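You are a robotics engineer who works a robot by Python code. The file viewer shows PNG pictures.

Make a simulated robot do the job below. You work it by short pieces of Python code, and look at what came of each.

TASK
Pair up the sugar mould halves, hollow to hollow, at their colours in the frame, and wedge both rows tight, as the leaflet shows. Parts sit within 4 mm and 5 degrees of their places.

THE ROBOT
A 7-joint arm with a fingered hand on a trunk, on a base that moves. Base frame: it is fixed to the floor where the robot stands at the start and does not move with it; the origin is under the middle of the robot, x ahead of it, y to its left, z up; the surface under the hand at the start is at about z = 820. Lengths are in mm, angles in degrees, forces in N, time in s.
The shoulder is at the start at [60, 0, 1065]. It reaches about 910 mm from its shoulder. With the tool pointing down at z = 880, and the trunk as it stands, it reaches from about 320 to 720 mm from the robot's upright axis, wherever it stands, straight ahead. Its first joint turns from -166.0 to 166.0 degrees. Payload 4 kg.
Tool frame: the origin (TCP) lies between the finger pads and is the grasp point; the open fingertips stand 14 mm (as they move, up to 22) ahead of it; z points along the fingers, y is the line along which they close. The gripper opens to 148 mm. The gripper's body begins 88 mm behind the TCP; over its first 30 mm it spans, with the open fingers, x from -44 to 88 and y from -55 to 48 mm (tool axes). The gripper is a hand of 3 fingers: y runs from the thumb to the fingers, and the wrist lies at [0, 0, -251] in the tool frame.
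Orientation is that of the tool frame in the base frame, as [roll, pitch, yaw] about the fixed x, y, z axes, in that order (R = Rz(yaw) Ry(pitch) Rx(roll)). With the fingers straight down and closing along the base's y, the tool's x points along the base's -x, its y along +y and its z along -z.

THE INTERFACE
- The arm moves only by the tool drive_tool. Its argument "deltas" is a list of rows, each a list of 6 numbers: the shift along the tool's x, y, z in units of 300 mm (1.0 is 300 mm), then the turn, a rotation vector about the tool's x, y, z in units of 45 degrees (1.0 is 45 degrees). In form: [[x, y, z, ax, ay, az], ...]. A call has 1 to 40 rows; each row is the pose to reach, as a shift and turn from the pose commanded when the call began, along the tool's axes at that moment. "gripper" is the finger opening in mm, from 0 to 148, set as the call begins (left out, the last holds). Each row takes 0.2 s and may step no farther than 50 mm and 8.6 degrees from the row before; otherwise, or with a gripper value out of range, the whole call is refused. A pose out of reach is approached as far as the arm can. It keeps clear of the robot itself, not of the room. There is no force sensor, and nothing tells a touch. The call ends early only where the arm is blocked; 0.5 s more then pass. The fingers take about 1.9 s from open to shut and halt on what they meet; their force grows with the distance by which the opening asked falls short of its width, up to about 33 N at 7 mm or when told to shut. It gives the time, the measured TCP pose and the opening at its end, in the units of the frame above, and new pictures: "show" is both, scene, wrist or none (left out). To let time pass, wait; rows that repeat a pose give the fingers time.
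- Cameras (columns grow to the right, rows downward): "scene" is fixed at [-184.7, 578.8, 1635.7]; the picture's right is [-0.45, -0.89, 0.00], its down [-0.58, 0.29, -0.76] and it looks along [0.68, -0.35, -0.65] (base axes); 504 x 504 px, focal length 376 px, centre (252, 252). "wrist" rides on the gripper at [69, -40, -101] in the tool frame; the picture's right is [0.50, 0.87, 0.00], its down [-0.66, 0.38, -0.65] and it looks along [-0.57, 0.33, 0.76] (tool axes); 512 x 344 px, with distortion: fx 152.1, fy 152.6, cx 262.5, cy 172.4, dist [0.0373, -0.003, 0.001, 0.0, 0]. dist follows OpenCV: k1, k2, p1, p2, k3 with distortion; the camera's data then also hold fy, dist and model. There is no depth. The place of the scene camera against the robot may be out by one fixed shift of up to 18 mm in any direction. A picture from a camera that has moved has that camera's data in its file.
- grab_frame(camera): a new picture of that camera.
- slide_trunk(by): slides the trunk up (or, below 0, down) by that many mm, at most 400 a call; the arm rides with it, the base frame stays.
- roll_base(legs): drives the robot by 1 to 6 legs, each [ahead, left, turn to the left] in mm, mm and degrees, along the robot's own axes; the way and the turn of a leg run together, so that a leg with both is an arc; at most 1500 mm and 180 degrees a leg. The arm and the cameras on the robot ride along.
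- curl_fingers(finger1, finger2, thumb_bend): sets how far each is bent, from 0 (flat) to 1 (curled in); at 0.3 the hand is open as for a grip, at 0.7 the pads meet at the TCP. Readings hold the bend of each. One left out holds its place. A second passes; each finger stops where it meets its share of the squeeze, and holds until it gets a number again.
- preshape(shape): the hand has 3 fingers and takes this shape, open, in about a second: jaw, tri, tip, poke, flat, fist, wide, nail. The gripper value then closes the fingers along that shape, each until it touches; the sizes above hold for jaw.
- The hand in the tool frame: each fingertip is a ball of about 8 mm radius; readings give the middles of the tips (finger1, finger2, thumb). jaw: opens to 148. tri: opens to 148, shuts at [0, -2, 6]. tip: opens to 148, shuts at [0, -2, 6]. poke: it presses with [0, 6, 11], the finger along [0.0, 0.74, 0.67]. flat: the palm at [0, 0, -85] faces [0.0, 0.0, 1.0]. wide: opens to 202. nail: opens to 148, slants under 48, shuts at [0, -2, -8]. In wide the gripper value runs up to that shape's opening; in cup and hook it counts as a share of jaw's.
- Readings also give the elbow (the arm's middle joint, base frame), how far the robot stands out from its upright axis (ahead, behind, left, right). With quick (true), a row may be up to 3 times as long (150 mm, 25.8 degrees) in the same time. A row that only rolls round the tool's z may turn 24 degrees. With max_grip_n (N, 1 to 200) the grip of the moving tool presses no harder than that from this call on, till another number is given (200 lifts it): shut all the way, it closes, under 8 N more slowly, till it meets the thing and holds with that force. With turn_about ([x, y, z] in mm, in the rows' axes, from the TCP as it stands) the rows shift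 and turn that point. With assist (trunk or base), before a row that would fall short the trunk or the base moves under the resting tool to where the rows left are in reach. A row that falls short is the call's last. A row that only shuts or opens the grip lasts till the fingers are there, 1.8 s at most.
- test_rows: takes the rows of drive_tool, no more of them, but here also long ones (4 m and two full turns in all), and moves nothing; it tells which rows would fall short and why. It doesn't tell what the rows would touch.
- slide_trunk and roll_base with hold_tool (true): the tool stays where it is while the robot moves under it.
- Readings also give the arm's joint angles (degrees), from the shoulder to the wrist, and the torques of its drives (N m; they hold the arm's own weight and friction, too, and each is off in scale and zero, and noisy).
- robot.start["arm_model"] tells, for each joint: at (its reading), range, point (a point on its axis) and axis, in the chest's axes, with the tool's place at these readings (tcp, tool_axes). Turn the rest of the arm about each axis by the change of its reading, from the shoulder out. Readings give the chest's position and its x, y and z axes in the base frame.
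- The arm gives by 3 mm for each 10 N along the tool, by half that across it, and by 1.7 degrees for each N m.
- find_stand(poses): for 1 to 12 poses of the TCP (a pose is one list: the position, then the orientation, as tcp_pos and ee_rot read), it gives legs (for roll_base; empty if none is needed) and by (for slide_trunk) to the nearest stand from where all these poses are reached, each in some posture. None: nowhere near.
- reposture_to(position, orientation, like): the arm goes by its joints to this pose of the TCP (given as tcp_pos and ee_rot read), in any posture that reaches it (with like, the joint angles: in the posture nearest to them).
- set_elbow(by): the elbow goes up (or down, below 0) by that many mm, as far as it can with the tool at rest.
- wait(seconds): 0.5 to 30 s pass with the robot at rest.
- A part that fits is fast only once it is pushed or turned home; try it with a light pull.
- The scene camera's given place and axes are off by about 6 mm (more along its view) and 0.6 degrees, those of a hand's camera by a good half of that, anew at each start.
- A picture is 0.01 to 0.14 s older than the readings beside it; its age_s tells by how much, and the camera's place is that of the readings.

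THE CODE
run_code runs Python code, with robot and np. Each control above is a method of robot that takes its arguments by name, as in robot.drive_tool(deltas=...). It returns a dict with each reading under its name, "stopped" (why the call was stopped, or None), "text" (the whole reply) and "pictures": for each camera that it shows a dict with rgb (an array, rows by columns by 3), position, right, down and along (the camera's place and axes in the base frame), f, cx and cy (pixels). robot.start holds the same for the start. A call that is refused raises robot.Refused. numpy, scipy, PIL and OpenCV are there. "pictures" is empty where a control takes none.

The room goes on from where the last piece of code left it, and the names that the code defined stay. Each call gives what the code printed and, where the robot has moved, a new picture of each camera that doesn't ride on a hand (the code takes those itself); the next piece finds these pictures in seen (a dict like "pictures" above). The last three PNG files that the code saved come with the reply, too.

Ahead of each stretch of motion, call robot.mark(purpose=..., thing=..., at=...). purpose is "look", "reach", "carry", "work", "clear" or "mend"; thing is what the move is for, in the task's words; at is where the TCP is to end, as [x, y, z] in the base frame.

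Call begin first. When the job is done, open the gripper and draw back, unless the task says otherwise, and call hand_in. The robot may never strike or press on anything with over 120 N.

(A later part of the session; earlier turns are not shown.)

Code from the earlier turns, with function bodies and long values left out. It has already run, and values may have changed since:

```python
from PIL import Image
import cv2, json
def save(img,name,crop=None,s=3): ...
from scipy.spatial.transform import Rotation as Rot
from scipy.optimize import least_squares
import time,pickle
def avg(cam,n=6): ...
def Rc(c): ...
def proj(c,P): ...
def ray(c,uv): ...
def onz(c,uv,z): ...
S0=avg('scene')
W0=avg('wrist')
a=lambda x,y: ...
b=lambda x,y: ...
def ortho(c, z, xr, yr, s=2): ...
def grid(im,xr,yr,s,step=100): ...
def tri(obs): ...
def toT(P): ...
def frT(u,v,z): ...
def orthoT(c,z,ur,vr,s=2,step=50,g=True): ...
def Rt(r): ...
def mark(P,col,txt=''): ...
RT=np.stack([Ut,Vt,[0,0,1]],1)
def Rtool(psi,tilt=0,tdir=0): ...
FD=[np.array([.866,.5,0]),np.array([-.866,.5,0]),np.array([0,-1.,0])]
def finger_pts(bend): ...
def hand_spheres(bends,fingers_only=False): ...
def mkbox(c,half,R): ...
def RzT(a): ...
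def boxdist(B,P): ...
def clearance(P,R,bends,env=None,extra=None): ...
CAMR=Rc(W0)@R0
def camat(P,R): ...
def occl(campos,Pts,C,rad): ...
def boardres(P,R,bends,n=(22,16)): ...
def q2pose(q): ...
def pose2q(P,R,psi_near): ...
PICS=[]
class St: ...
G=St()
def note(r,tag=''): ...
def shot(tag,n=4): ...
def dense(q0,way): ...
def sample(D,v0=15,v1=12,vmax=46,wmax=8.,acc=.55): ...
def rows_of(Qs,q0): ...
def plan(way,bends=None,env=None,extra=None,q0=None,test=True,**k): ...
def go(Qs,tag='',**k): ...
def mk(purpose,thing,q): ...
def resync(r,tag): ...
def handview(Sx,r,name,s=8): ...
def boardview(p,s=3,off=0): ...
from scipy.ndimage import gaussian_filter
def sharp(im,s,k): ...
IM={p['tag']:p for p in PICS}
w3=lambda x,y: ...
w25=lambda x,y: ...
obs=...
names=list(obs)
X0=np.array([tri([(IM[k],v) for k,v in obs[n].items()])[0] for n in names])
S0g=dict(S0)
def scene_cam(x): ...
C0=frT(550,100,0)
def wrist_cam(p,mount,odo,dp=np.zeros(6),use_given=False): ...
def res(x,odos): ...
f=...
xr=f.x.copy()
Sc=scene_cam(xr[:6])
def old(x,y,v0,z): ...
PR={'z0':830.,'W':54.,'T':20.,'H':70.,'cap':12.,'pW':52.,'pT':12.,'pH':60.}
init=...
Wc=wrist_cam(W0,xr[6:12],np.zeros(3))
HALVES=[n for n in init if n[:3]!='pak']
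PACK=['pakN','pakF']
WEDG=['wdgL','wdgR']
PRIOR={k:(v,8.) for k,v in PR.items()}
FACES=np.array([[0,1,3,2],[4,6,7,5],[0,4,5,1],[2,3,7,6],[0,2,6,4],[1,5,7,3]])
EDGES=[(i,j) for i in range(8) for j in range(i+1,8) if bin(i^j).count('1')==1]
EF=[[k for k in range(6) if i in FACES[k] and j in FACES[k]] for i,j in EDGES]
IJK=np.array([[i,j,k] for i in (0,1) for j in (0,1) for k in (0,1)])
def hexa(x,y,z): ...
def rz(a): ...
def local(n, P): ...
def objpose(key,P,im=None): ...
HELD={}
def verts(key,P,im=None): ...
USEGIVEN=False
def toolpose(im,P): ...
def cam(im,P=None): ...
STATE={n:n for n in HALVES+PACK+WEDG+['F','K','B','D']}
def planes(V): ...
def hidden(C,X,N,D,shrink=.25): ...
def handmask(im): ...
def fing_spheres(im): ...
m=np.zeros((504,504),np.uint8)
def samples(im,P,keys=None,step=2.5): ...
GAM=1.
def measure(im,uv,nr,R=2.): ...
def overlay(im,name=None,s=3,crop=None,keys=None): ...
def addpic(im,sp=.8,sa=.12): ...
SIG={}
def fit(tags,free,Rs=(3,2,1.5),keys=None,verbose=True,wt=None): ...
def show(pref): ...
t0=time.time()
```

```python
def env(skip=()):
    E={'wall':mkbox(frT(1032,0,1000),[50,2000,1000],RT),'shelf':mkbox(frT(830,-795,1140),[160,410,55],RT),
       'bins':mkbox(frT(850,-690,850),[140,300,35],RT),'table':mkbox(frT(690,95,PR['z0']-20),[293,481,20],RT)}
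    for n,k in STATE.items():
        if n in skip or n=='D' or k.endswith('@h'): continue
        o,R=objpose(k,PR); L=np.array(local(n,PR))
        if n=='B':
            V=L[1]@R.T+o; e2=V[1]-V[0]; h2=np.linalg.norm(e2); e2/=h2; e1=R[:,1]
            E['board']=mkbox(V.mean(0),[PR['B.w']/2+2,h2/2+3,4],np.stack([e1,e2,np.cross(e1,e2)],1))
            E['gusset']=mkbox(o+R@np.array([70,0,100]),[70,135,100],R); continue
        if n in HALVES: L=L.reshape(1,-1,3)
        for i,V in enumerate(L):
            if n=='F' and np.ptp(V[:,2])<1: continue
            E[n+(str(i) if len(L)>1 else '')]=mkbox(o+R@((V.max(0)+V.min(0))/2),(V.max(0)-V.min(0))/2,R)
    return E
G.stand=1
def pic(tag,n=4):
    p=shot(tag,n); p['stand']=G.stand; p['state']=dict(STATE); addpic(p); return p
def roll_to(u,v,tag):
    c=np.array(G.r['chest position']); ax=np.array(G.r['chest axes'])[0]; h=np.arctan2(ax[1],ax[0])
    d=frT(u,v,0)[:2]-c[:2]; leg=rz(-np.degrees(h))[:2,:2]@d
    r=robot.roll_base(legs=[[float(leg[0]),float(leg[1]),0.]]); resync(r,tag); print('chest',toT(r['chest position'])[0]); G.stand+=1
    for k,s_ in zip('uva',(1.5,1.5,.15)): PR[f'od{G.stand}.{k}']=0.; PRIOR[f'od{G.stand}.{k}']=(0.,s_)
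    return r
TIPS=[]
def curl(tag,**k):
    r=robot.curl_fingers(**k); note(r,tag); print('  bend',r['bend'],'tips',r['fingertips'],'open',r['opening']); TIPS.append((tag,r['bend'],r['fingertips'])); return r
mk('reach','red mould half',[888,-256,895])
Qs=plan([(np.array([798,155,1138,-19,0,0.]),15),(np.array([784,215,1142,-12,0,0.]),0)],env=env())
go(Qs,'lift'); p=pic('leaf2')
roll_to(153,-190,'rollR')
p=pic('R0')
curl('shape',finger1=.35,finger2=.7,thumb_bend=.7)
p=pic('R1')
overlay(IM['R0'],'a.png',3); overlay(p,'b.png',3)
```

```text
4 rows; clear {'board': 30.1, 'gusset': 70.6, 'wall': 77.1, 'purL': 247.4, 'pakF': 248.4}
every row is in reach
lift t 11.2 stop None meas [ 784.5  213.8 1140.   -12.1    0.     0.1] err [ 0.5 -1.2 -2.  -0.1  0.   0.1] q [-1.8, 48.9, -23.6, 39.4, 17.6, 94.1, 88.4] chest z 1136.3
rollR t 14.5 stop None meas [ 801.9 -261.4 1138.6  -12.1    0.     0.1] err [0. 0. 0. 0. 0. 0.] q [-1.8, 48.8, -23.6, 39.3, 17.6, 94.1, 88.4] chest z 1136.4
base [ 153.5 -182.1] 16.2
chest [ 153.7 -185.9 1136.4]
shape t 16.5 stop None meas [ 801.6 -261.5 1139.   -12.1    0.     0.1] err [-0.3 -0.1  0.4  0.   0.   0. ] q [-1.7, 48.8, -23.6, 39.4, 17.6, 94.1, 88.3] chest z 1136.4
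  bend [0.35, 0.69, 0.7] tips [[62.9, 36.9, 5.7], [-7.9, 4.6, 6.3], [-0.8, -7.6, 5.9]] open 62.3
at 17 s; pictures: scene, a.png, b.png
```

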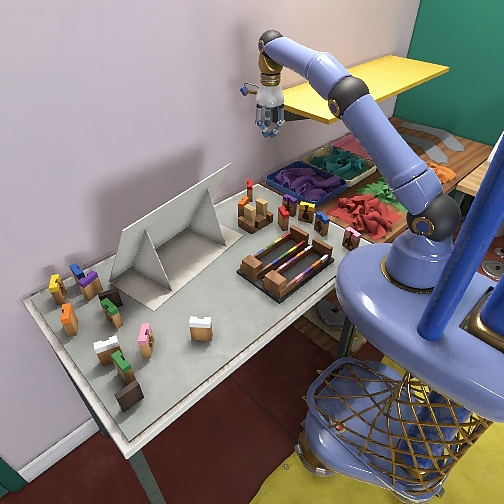

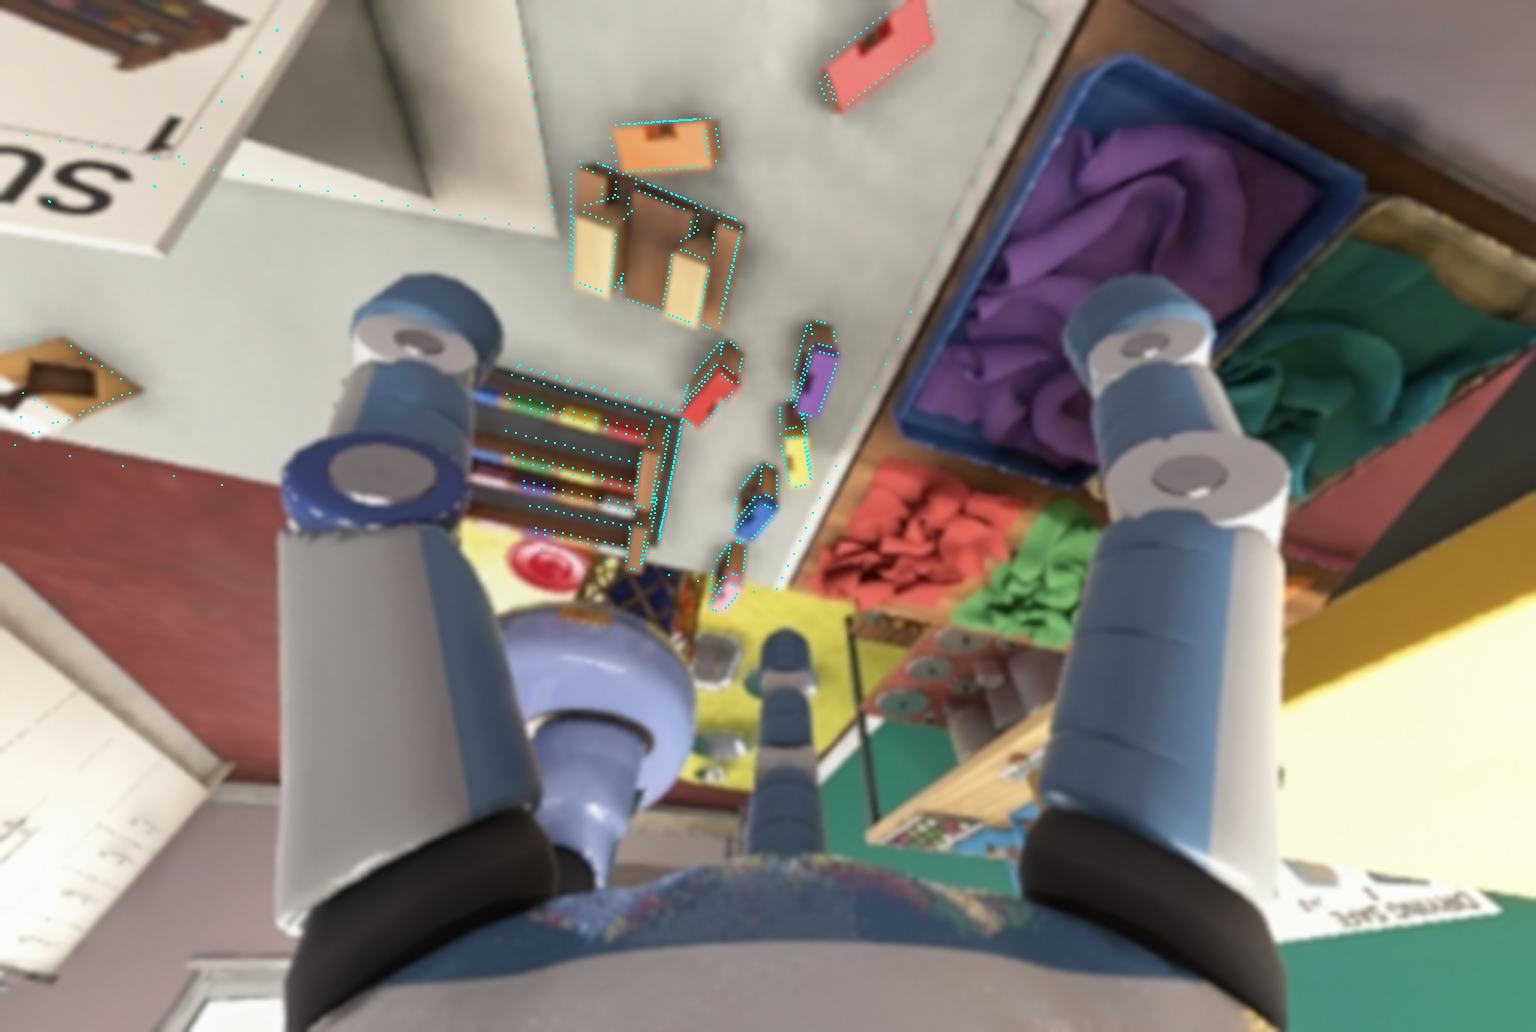

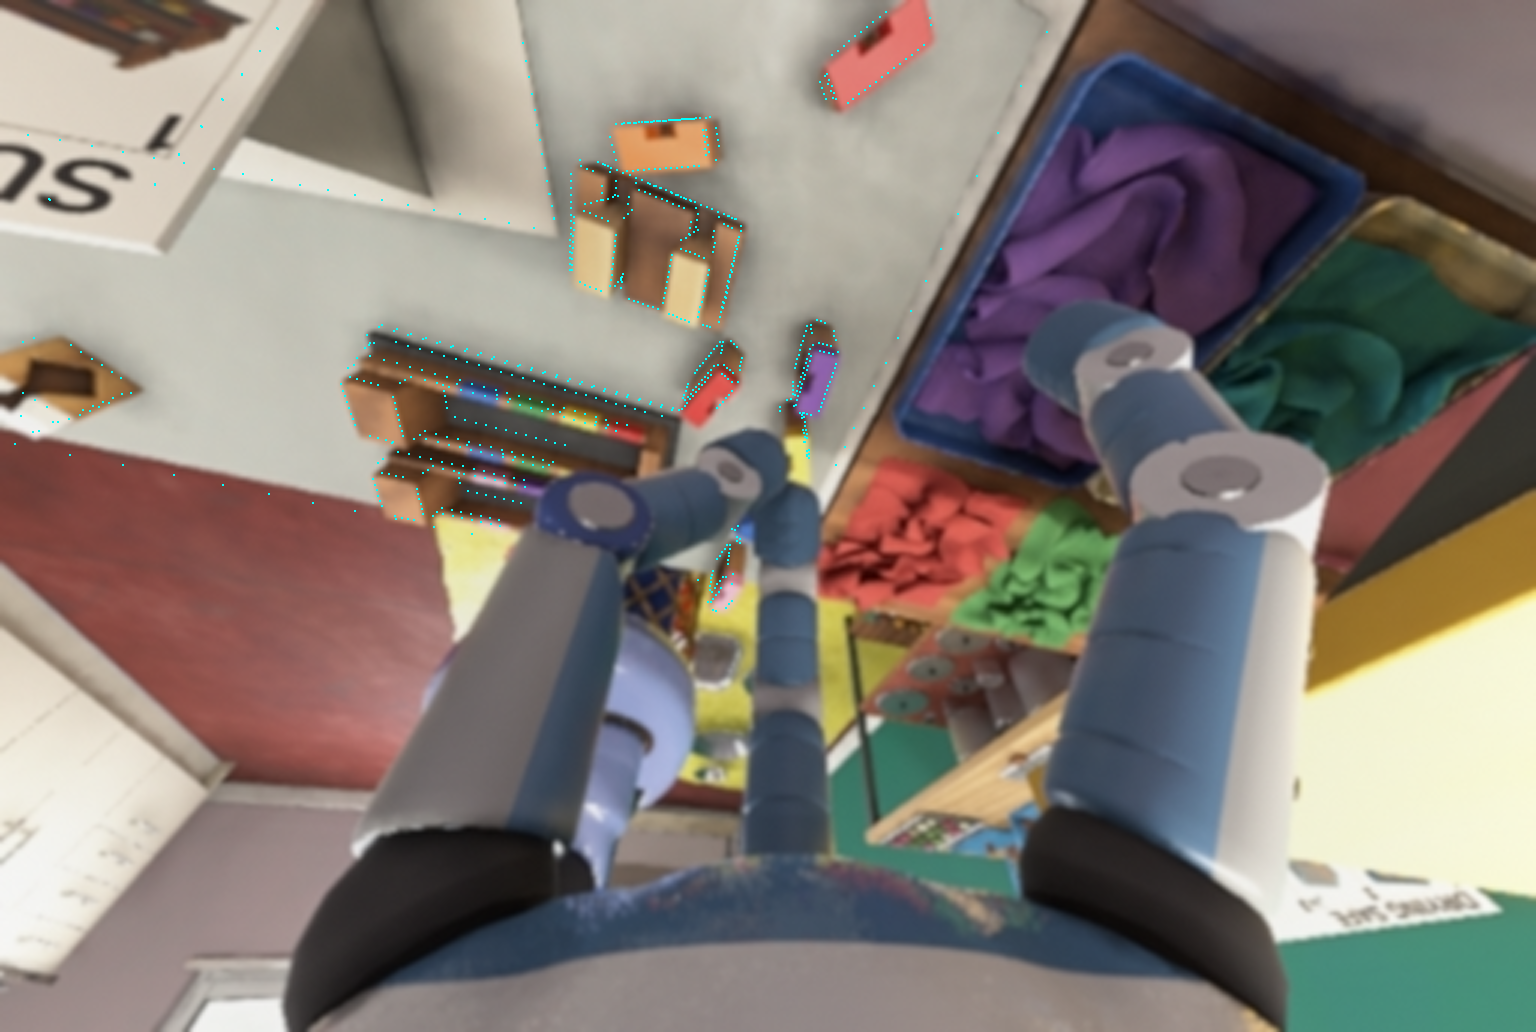

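```python
def scenepic(tag,n=3):
    s=avg('scene',n); s.update(tag=tag,state=dict(STATE),r={k:v for k,v in G.r.items() if k!='pictures'}); IM[tag]=s; return s
S2=scenepic('S2'); m=np.zeros((504,504),bool); S2['mask']=m
KEYS=lambda: None
def fitall(tags,extra=(),Rs=(2,1.5,1.5),excl=('B.','D.','nW','nD')):
    keys=set(k for t in tags for k in IM[t]['state'].values())-{'B','D'}
    free=[n for n in PR if not n.startswith(excl) and (':' not in n or n.split(':')[0] in tags)]
    fit(tags,free,Rs=Rs,keys=keys)
fitall(['S0','S2','start','up','standL','leaf','leaf2','R0','R1'],Rs=(2.5,2,1.5,1.5))
show(['','sc.','mo.','F.','od']); show(['red','yelR','pnkR'])
c=cam(IM['R0']); Pt,R=toolpose(IM['R0'],PR)
def onfinger(uv,i,side):
    d=R.T@ray(c,uv)[0]; o=R.T@(c['position']-Pt); n=np.cross([0,0,1],FD[i]); n*=np.sign(n@o)
    X=o+d*(side-n@o)/(n@d); return np.array([X@FD[i],X[2]])
for side in (9,11):
  print(side,[onfinger(w3(*x),0,side) for x in((1145,344),(1190,476),(1132,354),(1220,476))],[onfinger(w3(*x),2,side) for x in((420,342),(382,474),(730,470),(603,506))])
def tipview(im,name,crop,s):
    cc=cam(im); x0,y0,x1,y1=crop
    if 'dist' in im: Pt,R=toolpose(im,PR); tips=im['tips']
    else: Pt,R=np.array(im['r']['tcp_pos']),Rt(im['r']); tips=np.array(im['r']['fingertips'])
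    I=cv2.resize(np.clip(im['rgb'],0,255).astype(np.uint8)[y0:y1,x0:x1],None,fx=s,fy=s,interpolation=cv2.INTER_CUBIC)
    for t in tips:
        W=Pt+R@t; d=W-cc['position']; d/=np.linalg.norm(d); e1=np.cross(d,[0,0,1.]); e1/=np.linalg.norm(e1); e2=np.cross(d,e1)
        for p in (proj(cc,[W]+[W+8*(np.cos(a_)*e1+np.sin(a_)*e2) for a_ in np.linspace(0,6.28,40)])-[x0,y0])*s: cv2.circle(I,(int(p[0]),int(p[1])),1,(255,255,0),-1)
    Image.fromarray(I).save(name)
tipview(S2,'a.png',(240,85,300,145),14); tipview(IM['R1'],'b.png',(170,80,450,200),5); tipview(IM['R0'],'c.png',(90,80,430,240),4)
```

```text
noise 1.080160503689287
fit {'S0': (1265, 0.17), 'S2': (1308, 0.18), 'start': (646, 0.22), 'up': (666, 0.23), 'standL': (473, 0.25), 'leaf': (391, 0.46), 'leaf2': (435, 0.41), 'R0': (715, 0.21), 'R1': (628, 0.21)}
z0=832.7(2.9) W=52.2(0.2) T=20.1(0.1) H=68.8(0.3) cap=16.2(0.3) pW=51.5(0.4) pT=14.2(0.4) pH=58.2(0.5) F.u=544.2(0.7) F.v=-185.3(0.7) F.a=0.2(0.1) F.pitch=93.8(0.2) F.gap=53.6(0.3) F.rail=8.8(0.2) F.floor=5.8(0.3) F.railH=37.2(0.3) F.wallH=59.5(0.5) F.wallT=15.6(0.3) F.blkH=59.3(0.4) F.b0=185.5(0.9) F.b1=191.8(0.5) F.b2=226.0(0.5) F.blkW=54.1(0.5) F.pl0=-24.7(0.5) F.pl1=235.7(0.6) F.plW=184.0(0.5) F.m0=19.7(0.5) F.mp=40.4(0.2) F.ml=30.7(0.5) F.mH=1.0(8.0) wW=39.7(0.5) wH=84.3(0.8) wT1=22.8(0.3) wT0=9.8(1.1) wS=-1.0(0.7) wZ=-0.5(0.7) nW=13.0(8.0) nD=6.0(8.0) sc.x=7.6(1.9) mo.x=-3.1(0.7) sc.y=-1.7(1.9) mo.y=0.1(0.7) sc.z=2.8(3.1) mo.z=0.6(2.7) sc.a=0.1(0.1) mo.a=0.1(0.1) sc.b=-0.3(0.1) mo.b=-0.6(0.1) sc.c=-0.4(0.1) mo.c=-0.0(0.1) od2.u=0.8(1.0) od2.v=0.5(1.0) od2.a=-0.0(0.1)
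redF.u=911.0(1.0) redF.v=-277.3(1.0) redF.a=47.6(0.6) redN.u=694.6(0.8) redN.v=-231.4(0.8) redN.a=-115.8(0.7) yelR.u=660.9(1.0) yelR.v=-318.9(1.0) yelR.a=112.9(1.4) pnkR.u=457.7(0.9) pnkR.v=-300.6(1.0) pnkR.a=80.7(1.1)
9 [array([ 77.2, -18.5]), array([ 65.8, -50.2]), array([ 74.6, -19.6]), array([ 68.1, -51.8])] [array([ 78.5, -20.1]), array([ 67. , -50.5]), array([ 20.8, -16.4]), array([ 41.5, -41.6])]
11 [array([ 75.8, -21.3]), array([ 64.8, -51.9]), array([ 73.3, -22.4]), array([ 67.1, -53.4])] [array([ 77.1, -23. ]), array([ 66.1, -52.3]), array([ 21.5, -19.4]), array([ 41.5, -43.6])]
at 17 s; pictures: a.png, b.png, c.png
```

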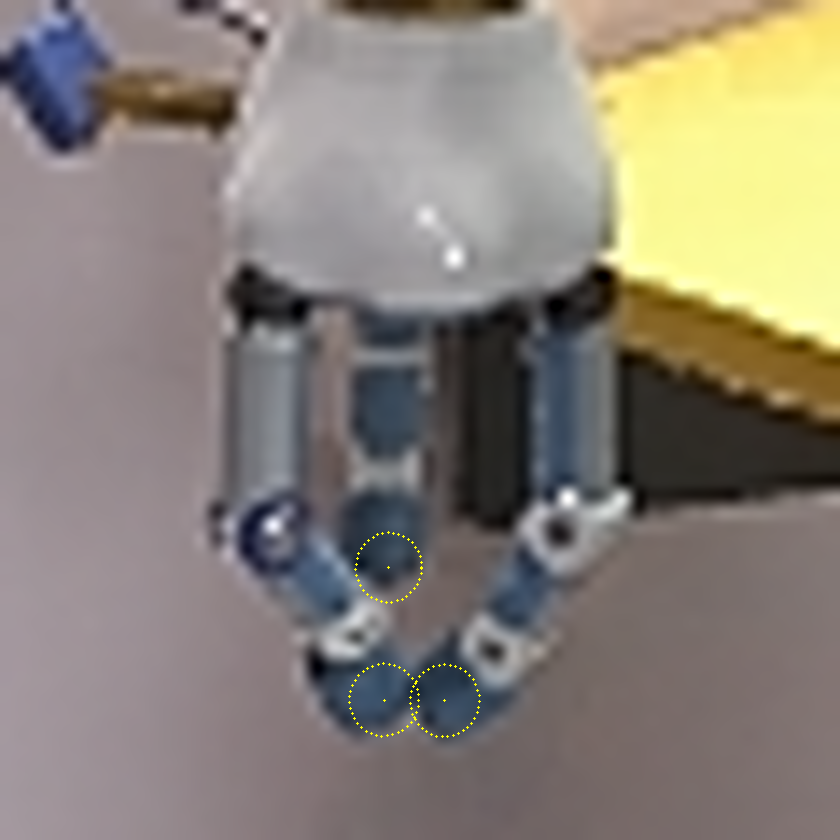

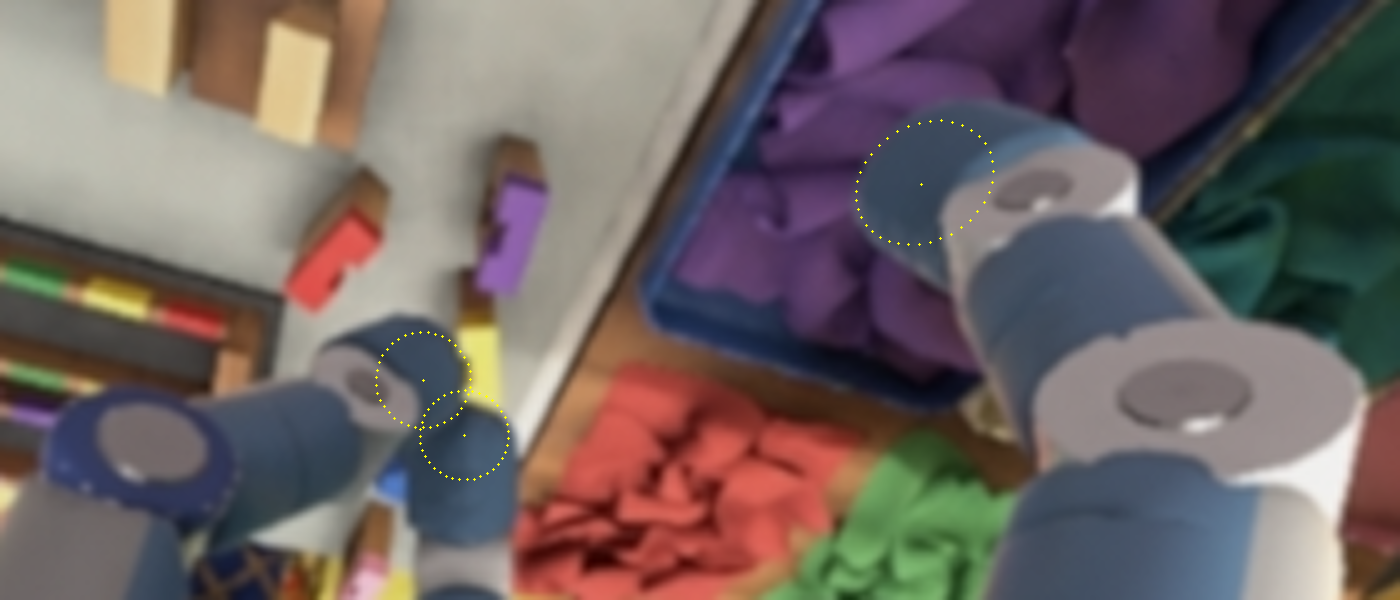

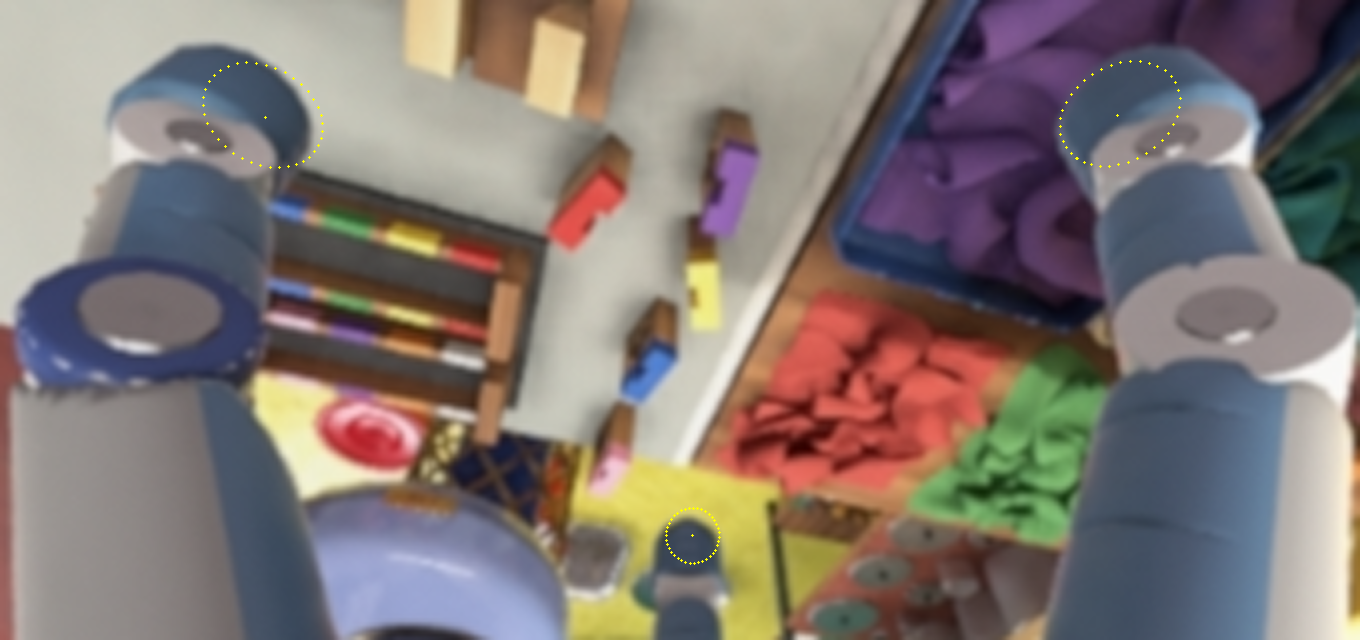

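```python
FK_={.3:[(40,-85),(66,-49),(79,-17),(82,6)],.35:[(40,-85),(68.5,-51),(76,-18),(73,6)],.42:[(40,-85),(67,-50),(67,-16),(60,6)],.55:[(40,-85),(58,-44),(47,-13),(36,6)],.7:[(40,-85),(41.5,-41),(21.5,-15),(8,6)]}
def finger_pts(bend):
    ks=sorted(FK_); A=np.array([FK_[k] for k in ks],float).reshape(len(ks),-1)
    return np.array([np.interp(bend,ks,A[:,j]) for j in range(8)]).reshape(4,2)
def hand_spheres(bends,fingers_only=False):
    S=[]
    for d,bn in zip(FD,bends):
        p=finger_pts(bn)
        for i,(n,rad) in enumerate(((6,12),(4,11),(4,10))):
            for k in range(n):
                q=p[i]+(p[i+1]-p[i])*k/n+([k*1.,0] if i==2 else 0); S.append([*(d*q[0]+[0,0,q[1]]),rad])
        S.append([*(d*p[3][0]+[0,0,p[3][1]]),8])
    if fingers_only: return np.array(S)
    for a_ in np.arange(0,360,30): S.append([33*np.cos(np.radians(a_)),33*np.sin(np.radians(a_)),-103,19])
    S+=[[0,0,-125,42],[0,0,-160,40],[0,0,-200,46],[0,0,-251,52],[74,-43,-110,20],[50,-29,-120,15]]
    return np.array(S)
def fing_spheres(im): return hand_spheres(im['bend'],True)
for im in IM.values():
    if 'dist' in im: im.pop('mask',None)
OFFK=(-30,-150,90); FN=('finger1','finger2','thumb_bend')
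def dims(n): return (PR['T'],PR['W'],PR['H']) if n in HALVES else (PR['pT'],PR['pW'],PR['pH']) if n in PACK else (PR['wT1'],PR['wW'],PR['wH'])
def grasp(n,k,s,depth,gap=.3,al=0,be=0,up=0,near=None,dx=0):
    """single finger k on the part's s*y side; al leans the fingers toward the single finger, be toward the hollow"""
    o,Ro=objpose(STATE[n],PR); T_,W_,H_=dims(n); a_=PR[STATE[n]+'.a']; psi=a_+s*90-OFFK[k]
    R=Rot.from_rotvec(-Ro[:,1]*np.radians(be)).as_matrix()@Rot.from_rotvec(Ro[:,0]*s*np.radians(al)).as_matrix()@Rtool(psi)
    mid=-FD[k]*4.1+np.array([0,0,6.])
    P=o+Ro@np.array([dx,-s*(W_/2+8+gap),H_-depth+up])-R@mid
    return pose2q(P,R,G.q[3] if near is None else near)
def corr(q,im):
    """command that puts the true tool at q, given the fitted tool pose of the picture taken at the present command"""
    return q+(G.q-pose2q(*toolpose(im,PR),G.q[3]))
def wristd(q,sh=None):
    P,R=q2pose(q); sh=np.array(G.r['chest position'])+60*np.array(G.r['chest axes'][0]) if sh is None else frT(*sh); return round(float(np.linalg.norm(P-251*R[:,2]-sh)),1)
for al in (5,6,7):
    q=grasp('redF',0,-1,14,al=al); print(q,wristd(q),wristd(grasp('redF',0,-1,14,3,al=al,up=45)),wristd(grasp('redF',0,-1,14,3,al=al,up=90)))
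G.job=dict(n='redF',k=0,s=-1,depth=14.5,al=6.5,be=1.5)
def gq(**k): return grasp(**{**G.job,**k})
qpre=gq(gap=3,up=45); print(qpre,wristd(qpre),wristd(gq()))
Qs=plan([(np.array([835,-260,1060,-12,3,-2.]),70),(qpre,0)],env=env())
```

```text
[ 888.2 -256.6  893.9  -12.4    3.7   -3.4] 662.4 662.3 667.3
[ 888.1 -256.5  894.   -12.4    4.4   -4. ] 658.8 658.7 663.8
[ 888.  -256.4  894.   -12.4    5.2   -4.7] 655.3 655.2 660.2
[ 886.  -254.8  938.5  -12.5    5.8   -3.3] 652.8 653.0
7 rows; clear {'wall': 6.0, 'redF': 24.4, 'oraR': 54.7, 'shelf': 62.3, 'wdgR': 79.0}
every row is in reach
at 17 s; pictures: scene
```

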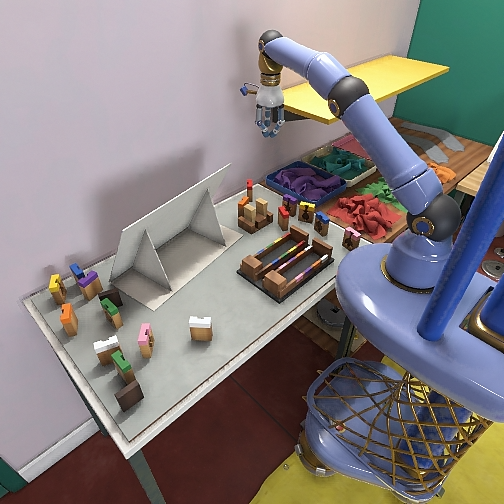

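```python
c=cam(S0)
print('skirt foot',toT(onz(c,[(172/6,380+617/6),(598/6,380+300/6)],0)))
print('table back',toT(onz(c,[b(12,755),b(300,607),a(268,132),a(0,268)],PR['z0'])))
Image.fromarray(np.hstack([orthoT(cam(IM['leaf']),PR['z0'],(880,1020),(-350,600),1.6,20)])).save('a.png')
Image.fromarray(np.hstack([orthoT(cam(IM['R0']),PR['z0'],(880,1020),(-600,-100),3,20)])).save('b.png')
# skirting: foot at z=0, top front edge and top back edge
for uv in [(112/6,380+553/6),(105/6,380+543/6),(556/6,380+232/6),(552/6,380+222/6)]: print([toT(onz(c,uv,z))[0] for z in (80,100,120)])
```

```text
skirt foot [[987.8 858.4   0. ]
 [983.4 562.3   0. ]]
table back [[ 978.   565.8  832.7]
 [ 980.   392.4  832.7]
 [ 965.5 -379.8  832.7]
 [ 966.  -169.4  832.7]]
[array([1003.3,  859.4,   80. ]), array([990.4, 856.1, 100. ]), array([977.5, 852.8, 120. ])]
[array([1012.5,  860.4,   80. ]), array([999.5, 857.1, 100. ]), array([986.4, 853.8, 120. ])]
[array([999.8, 562.6,  80. ]), array([986.9, 563.2, 100. ]), array([974.1, 563.7, 120. ])]
[array([1008.4,  561.3,   80. ]), array([995.5, 561.9, 100. ]), array([982.5, 562.4, 120. ])]
at 17 s; pictures: a.png, b.png
```

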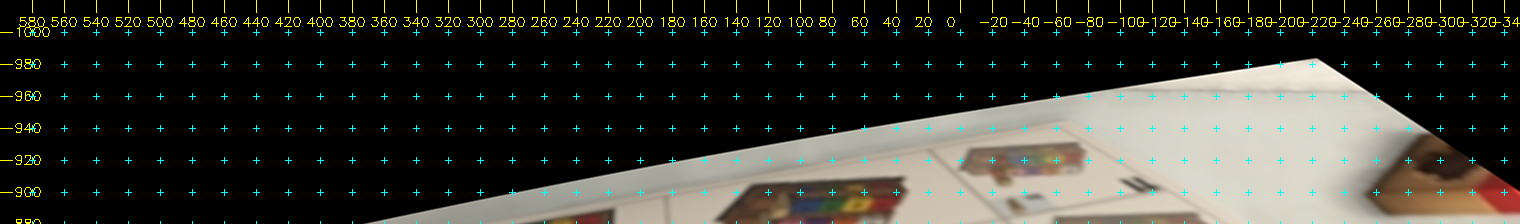

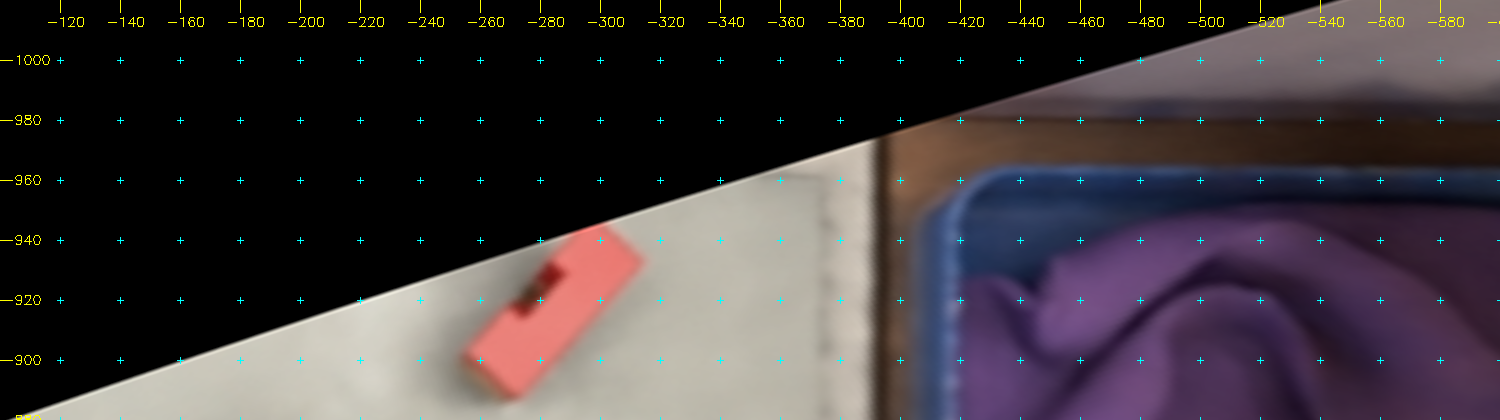

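```python
_env=env
def env(skip=()):
    E=_env(skip); E['wall']=mkbox(frT(1040,0,1000),[50,2000,1000],RT); return E
G.job=dict(n='redF',k=0,s=-1,depth=14,al=6,be=3.5)
qpre=gq(gap=3,up=40); print(qpre,wristd(qpre),wristd(gq()))
mk('reach','red mould half',gq())
Qs=plan([(np.array([840,-258,1050,-12,3,-1.]),70),(qpre,0)],env=env(),test=False)
go(Qs,'pre',max_grip_n=16); p=pic('redF_pre')
def cropof(im,key,m=30):
    uv=proj(cam(im),verts(key,PR,im).reshape(-1,3)); return (int(max(0,uv[:,0].min()-m)),int(max(0,uv[:,1].min()-m)),int(min(512,uv[:,0].max()+m)),int(min(344,uv[:,1].max()+m)))
def fitpic(tag,objs,Rs=(3,2,1.5),also=()):
    keys=set(IM[tag]['state'].values())-{'B','D'}
    fr=[tag+':'+k for k in 'xyzabc']+[n for n in PR if n.split('.')[0] in objs and '.' in n]
    fit([tag]+list(also),fr,Rs=Rs,keys=keys); show([tag+':']+[o+'.' for o in objs])
fitpic('redF_pre',['redF'],also=['R0','S0'])
overlay(p,'a.png',3)
```

```text
[ 885.9 -255.   933.9  -12.6    6.8   -1.5] 648.8 649.4
7 rows; clear {'wall': 16.1, 'redF': 20.0, 'oraR': 52.6, 'shelf': 62.5, 'wdgR': 76.5}
pre t 18.4 stop None meas [ 883.7 -256.3  936.   -12.6    6.5   -1.3] err [-2.2 -1.3  2.1 -0.  -0.3  0.1] q [-1.6, 68.0, -21.0, 38.3, 20.2, 69.2, 90.1] chest z 1136.5
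fit {'redF_pre': (270, 0.28), 'R0': (674, 0.23), 'S0': (1252, 0.17)}
redF.u=910.4(0.2) redF.v=-276.9(0.3) redF.a=47.3(0.4) redF_pre:x=1.4(0.3) redF_pre:y=-0.6(0.2) redF_pre:z=-0.1(0.3) redF_pre:a=-0.1(0.1) redF_pre:b=-0.1(0.1) redF_pre:c=-0.0(0.0)
at 18 s; pictures: scene, a.png
```

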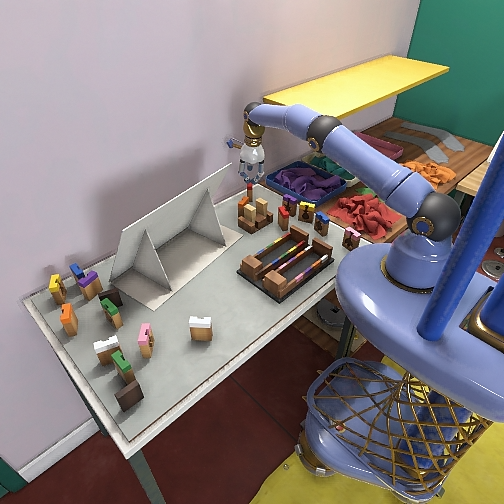

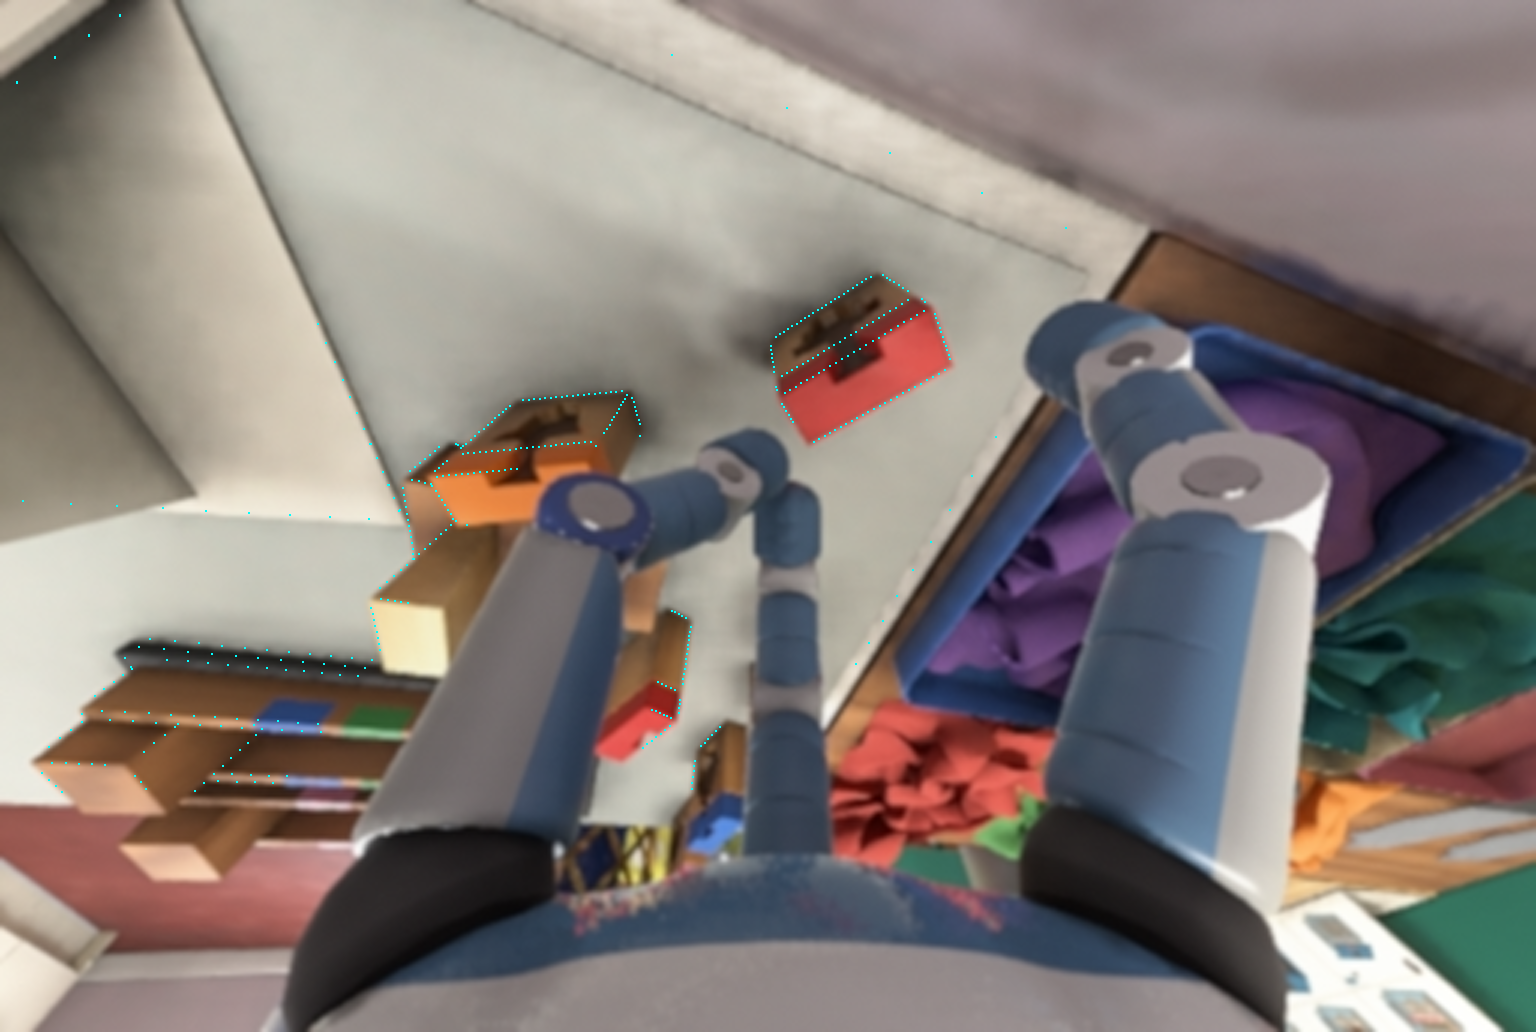

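```python
def rel(im,key):
    """fingertips in the part's frame (z from its top)"""
    Pt,R=toolpose(im,PR); o,Ro=objpose(key,PR,im); return (Pt+im['tips']@R.T-o)@Ro-[0,0,dims(key.split('@')[0])[2]]
print(rel(p,'redF'))
Qs=plan([(corr(gq(gap=3,up=8),p),6),(corr(gq(gap=.8),p),0)],env=env(),v0=12,v1=5,test=False)
go(Qs,'down'); p=pic('redF_at'); fitpic('redF_at',['redF'],also=['redF_pre','R0','S0']); print(rel(p,'redF'))
overlay(p,'a.png',5,(200,60,420,220))
```

```text
[[ -2.5 -41.3  36.1]
 [ -9.7  35.7  27.2]
 [  4.4  35.8  28.4]]
4 rows; clear {'redF': 1.7, 'wall': 15.0, 'oraR': 34.4, 'table': 44.2, 'wdgR': 60.8}
down t 19.6 stop None meas [ 886.  -252.7  893.5  -12.6    6.6   -1.4] err [-1.4  1.3  1.5  0.2 -0.5  0.1] q [-1.6, 71.8, -20.4, 38.1, 20.5, 65.5, 90.2] chest z 1136.4
fit {'redF_at': (229, 0.28), 'redF_pre': (270, 0.28), 'R0': (674, 0.23), 'S0': (1252, 0.17)}
redF.u=910.3(0.1) redF.v=-276.8(0.1) redF.a=47.3(0.3) redF_at:x=1.9(0.2) redF_at:y=-1.9(0.1) redF_at:z=0.2(0.2) redF_at:a=-0.1(0.1) redF_at:b=-0.1(0.1) redF_at:c=-0.0(0.1)
[[  0.8 -41.7  -6.1]
 [ -6.5  35.3 -15. ]
 [  7.6  35.4 -13.8]]
at 20 s; pictures: scene, a.png
```

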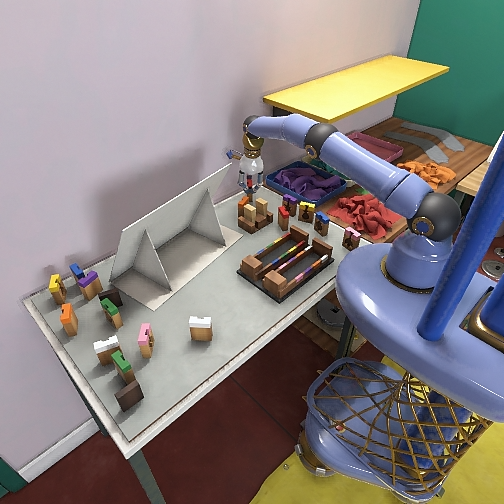

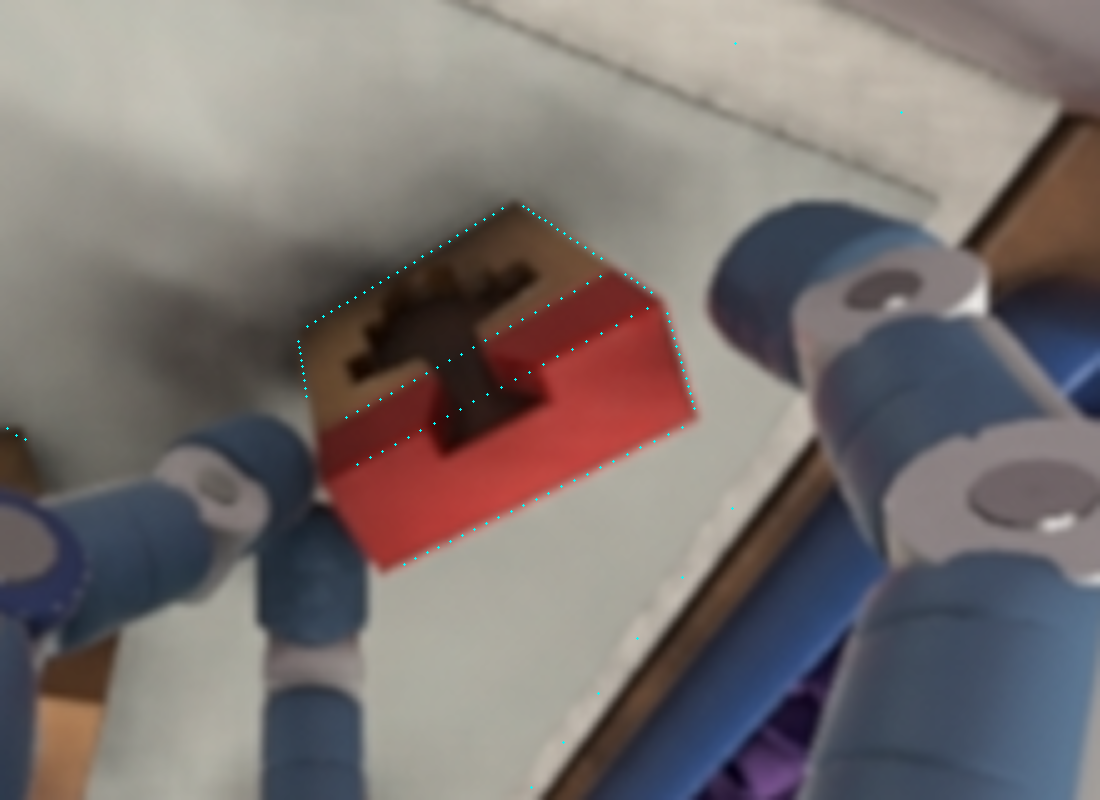

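```python
def hold(n,im):
    """switch part n to the hand, from its pose relative to the tool in picture im"""
    o,Ro=objpose(STATE[n],PR); Pt,R=toolpose(im,PR); key=n+'@h'; HELD[key]=R.T@Ro; top=R.T@(o+Ro[:,2]*dims(n)[2]-Pt)
    for k,v in zip('xyzabc',[*top,0,0,0]): PR[key+'.'+k]=float(v); PRIOR[key+'.'+k]=(float(v),2.5 if k in 'xyz' else 2.5)
    STATE[n]=key; return key
curl('close',finger1=.5)
key=hold('redF',p); p=pic('redF_held'); fitpic('redF_held',[key]); print(rel(p,key))
o,Ro=objpose(key,PR,p); print(toT(o),np.degrees(RT.T@Ro[:,2]))
overlay(p,'a.png',5,(200,60,420,220))
```

```text
close t 20.9 stop None meas [ 886.2 -252.7  893.8  -12.6    6.6   -1.4] err [-1.2  1.3  1.8  0.2 -0.5  0.1] q [-1.6, 71.8, -20.5, 38.2, 20.5, 65.5, 90.2] chest z 1136.4
  bend [0.42, 0.7, 0.69] tips [[51.3, 30.7, 9.0], [-6.9, 3.9, 6.7], [0.0, -9.3, 5.0]] open 49.2
fit {'redF_held': (194, 0.24)}
redF@h.x=26.3(1.4) redF@h.y=16.8(1.0) redF@h.z=-3.4(0.8) redF@h.a=0.5(1.1) redF@h.b=0.2(1.3) redF@h.c=1.2(1.0) redF_held:x=0.7(0.4) redF_held:y=-1.6(0.3) redF_held:z=-0.8(0.4) redF_held:a=-0.0(0.1) redF_held:b=-0.1(0.1) redF_held:c=0.0(0.1)
[[  1.7 -29.7  -9.3]
 [ -5.7  33.8 -14. ]
 [  9.1  35.  -11.7]]
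[[ 908.9 -275.3  830.7]] [-0.3 -0.7 57.3]
at 21 s; pictures: scene, a.png
```

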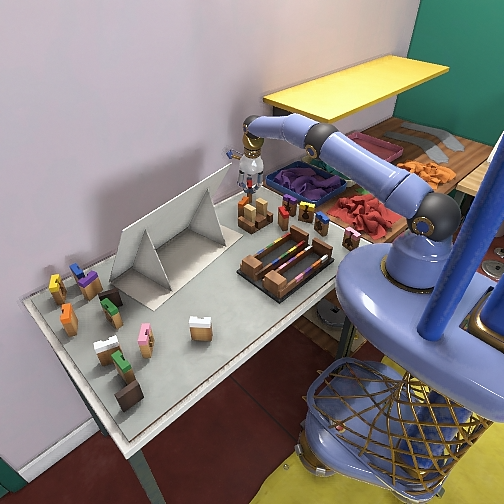

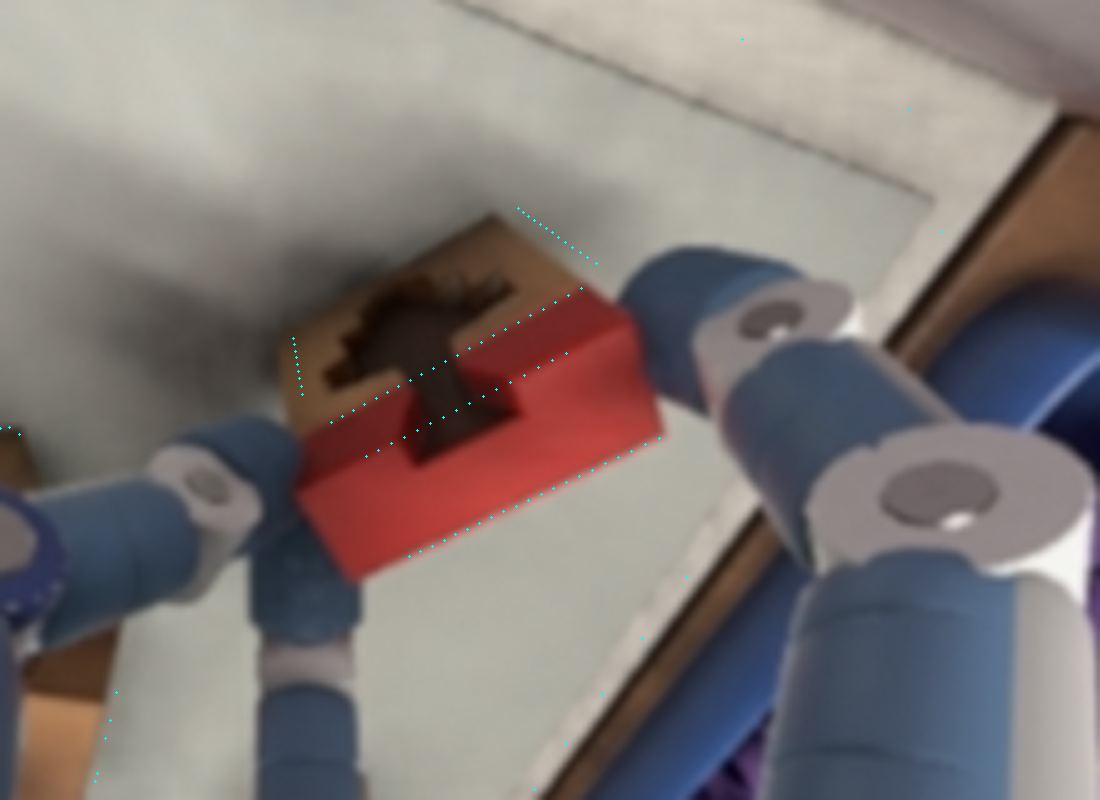

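```python
def handmask(im):
    if 'mask' in im: return im['mask']
    m=np.zeros(im['rgb'].shape[:2],bool)
    if 'dist' in im:
        c=cam(im); Pt,R=toolpose(im,PR); S=fing_spheres(im); yy,xx=np.mgrid[:344,:512]; d=ray(c,np.stack([xx.ravel()+.5,yy.ravel()+.5],1))
        if any(k.endswith('@h') for k in im['state'].values()):
            k=int(np.argmin(im['bend']))
            if max(im['bend'])>.65:
              for i in range(3):
                if i!=k: S[i*15:(i+1)*15,:3]-=np.linspace(0,2,15)[:,None]*FD[k]
        w=Pt+S[:,:3]@R.T-c['position']; t=d@w.T; m=((np.sum(w*w,1)-t*t<(S[:,3]+.7)**2)&(t>0)).any(1).reshape(344,512); m[272:]=True
        m=cv2.dilate(m.astype(np.uint8),np.ones((3,3),np.uint8))>0
    im['mask']=m; return m
for im in IM.values():
    if 'dist' in im: im.pop('mask',None)
def score(im,key,R=1.5):
    o,uv,nr=samples(im,PR,[key])
    if not o: return 0
    d,w=measure(im,uv,nr,R); return float(np.mean(w*np.exp(-(d/.6)**2)))
def search(im,key,axes,rng):
    """grid search of a part's position along the given parameter directions"""
    names=list(axes[0].keys()); base={n:PR[n] for n in names}; best=(-1,None)
    import itertools
    for ts in itertools.product(*rng):
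        for n in names: PR[n]=base[n]+sum(t*ax[n] for t,ax in zip(ts,axes))
        s=score(im,key)
        if s>best[0]: best=(s,ts,{n:PR[n] for n in names})
    PR.update(best[2]); print('search',np.round(best[0],2),best[1])
    for n in names: PRIOR[n]=(PR[n],PRIOR[n][1])
def searchheld(im,key,ry=(-7,7.1,1.),rx=(-2,2.1,1.)):
    ax=lambda v:{key+'.'+k:x for k,x in zip('xyz',v)}
    search(im,key,[ax(HELD[key][:,1]),ax(HELD[key][:,0])],[np.arange(*ry),np.arange(*rx)])
for k in 'xyzabc': PR[key+'.'+k]=PRIOR[key+'.'+k][0]; PR['redF_held:'+k]=PR['redF_at:'+k]
searchheld(p,key); fitpic('redF_held',[key],Rs=(2,1.5,1.5)); print(rel(p,key))
o,Ro=objpose(key,PR,p); print(toT(o),np.degrees(RT.T@Ro[:,2]))
def maskview(im,name,s,crop):
    I=overlay(im,None,s,crop); x0,y0,x1,y1=crop; M=cv2.resize(handmask(im)[y0:y1,x0:x1].astype(np.uint8),None,fx=s,fy=s,interpolation=0)
    cs,_=cv2.findContours(M,cv2.RETR_LIST,cv2.CHAIN_APPROX_NONE); cv2.drawContours(I,cs,-1,(255,255,0),1); Image.fromarray(I).save(name)
maskview(p,'a.png',4,(150,60,450,260))
```

```text
search 0.33 (np.float64(5.0), np.float64(0.0))
fit {'redF_held': (274, 0.26)}
redF@h.x=23.5(0.3) redF@h.y=15.1(0.4) redF@h.z=-3.8(0.6) redF@h.a=0.8(0.7) redF@h.b=-0.0(0.4) redF@h.c=1.5(0.5) redF_held:x=1.1(0.3) redF_held:y=-1.7(0.2) redF_held:z=-0.4(0.3) redF_held:a=-0.1(0.1) redF_held:b=-0.1(0.1) redF_held:c=0.1(0.1)
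[[  1.8 -33.1  -9.2]
 [ -5.8  30.4 -14.3]
 [  8.9  31.6 -12. ]]
[[ 906.7 -272.9  831.1]] [-0.2 -1.  57.3]
at 21 s; pictures: a.png
```

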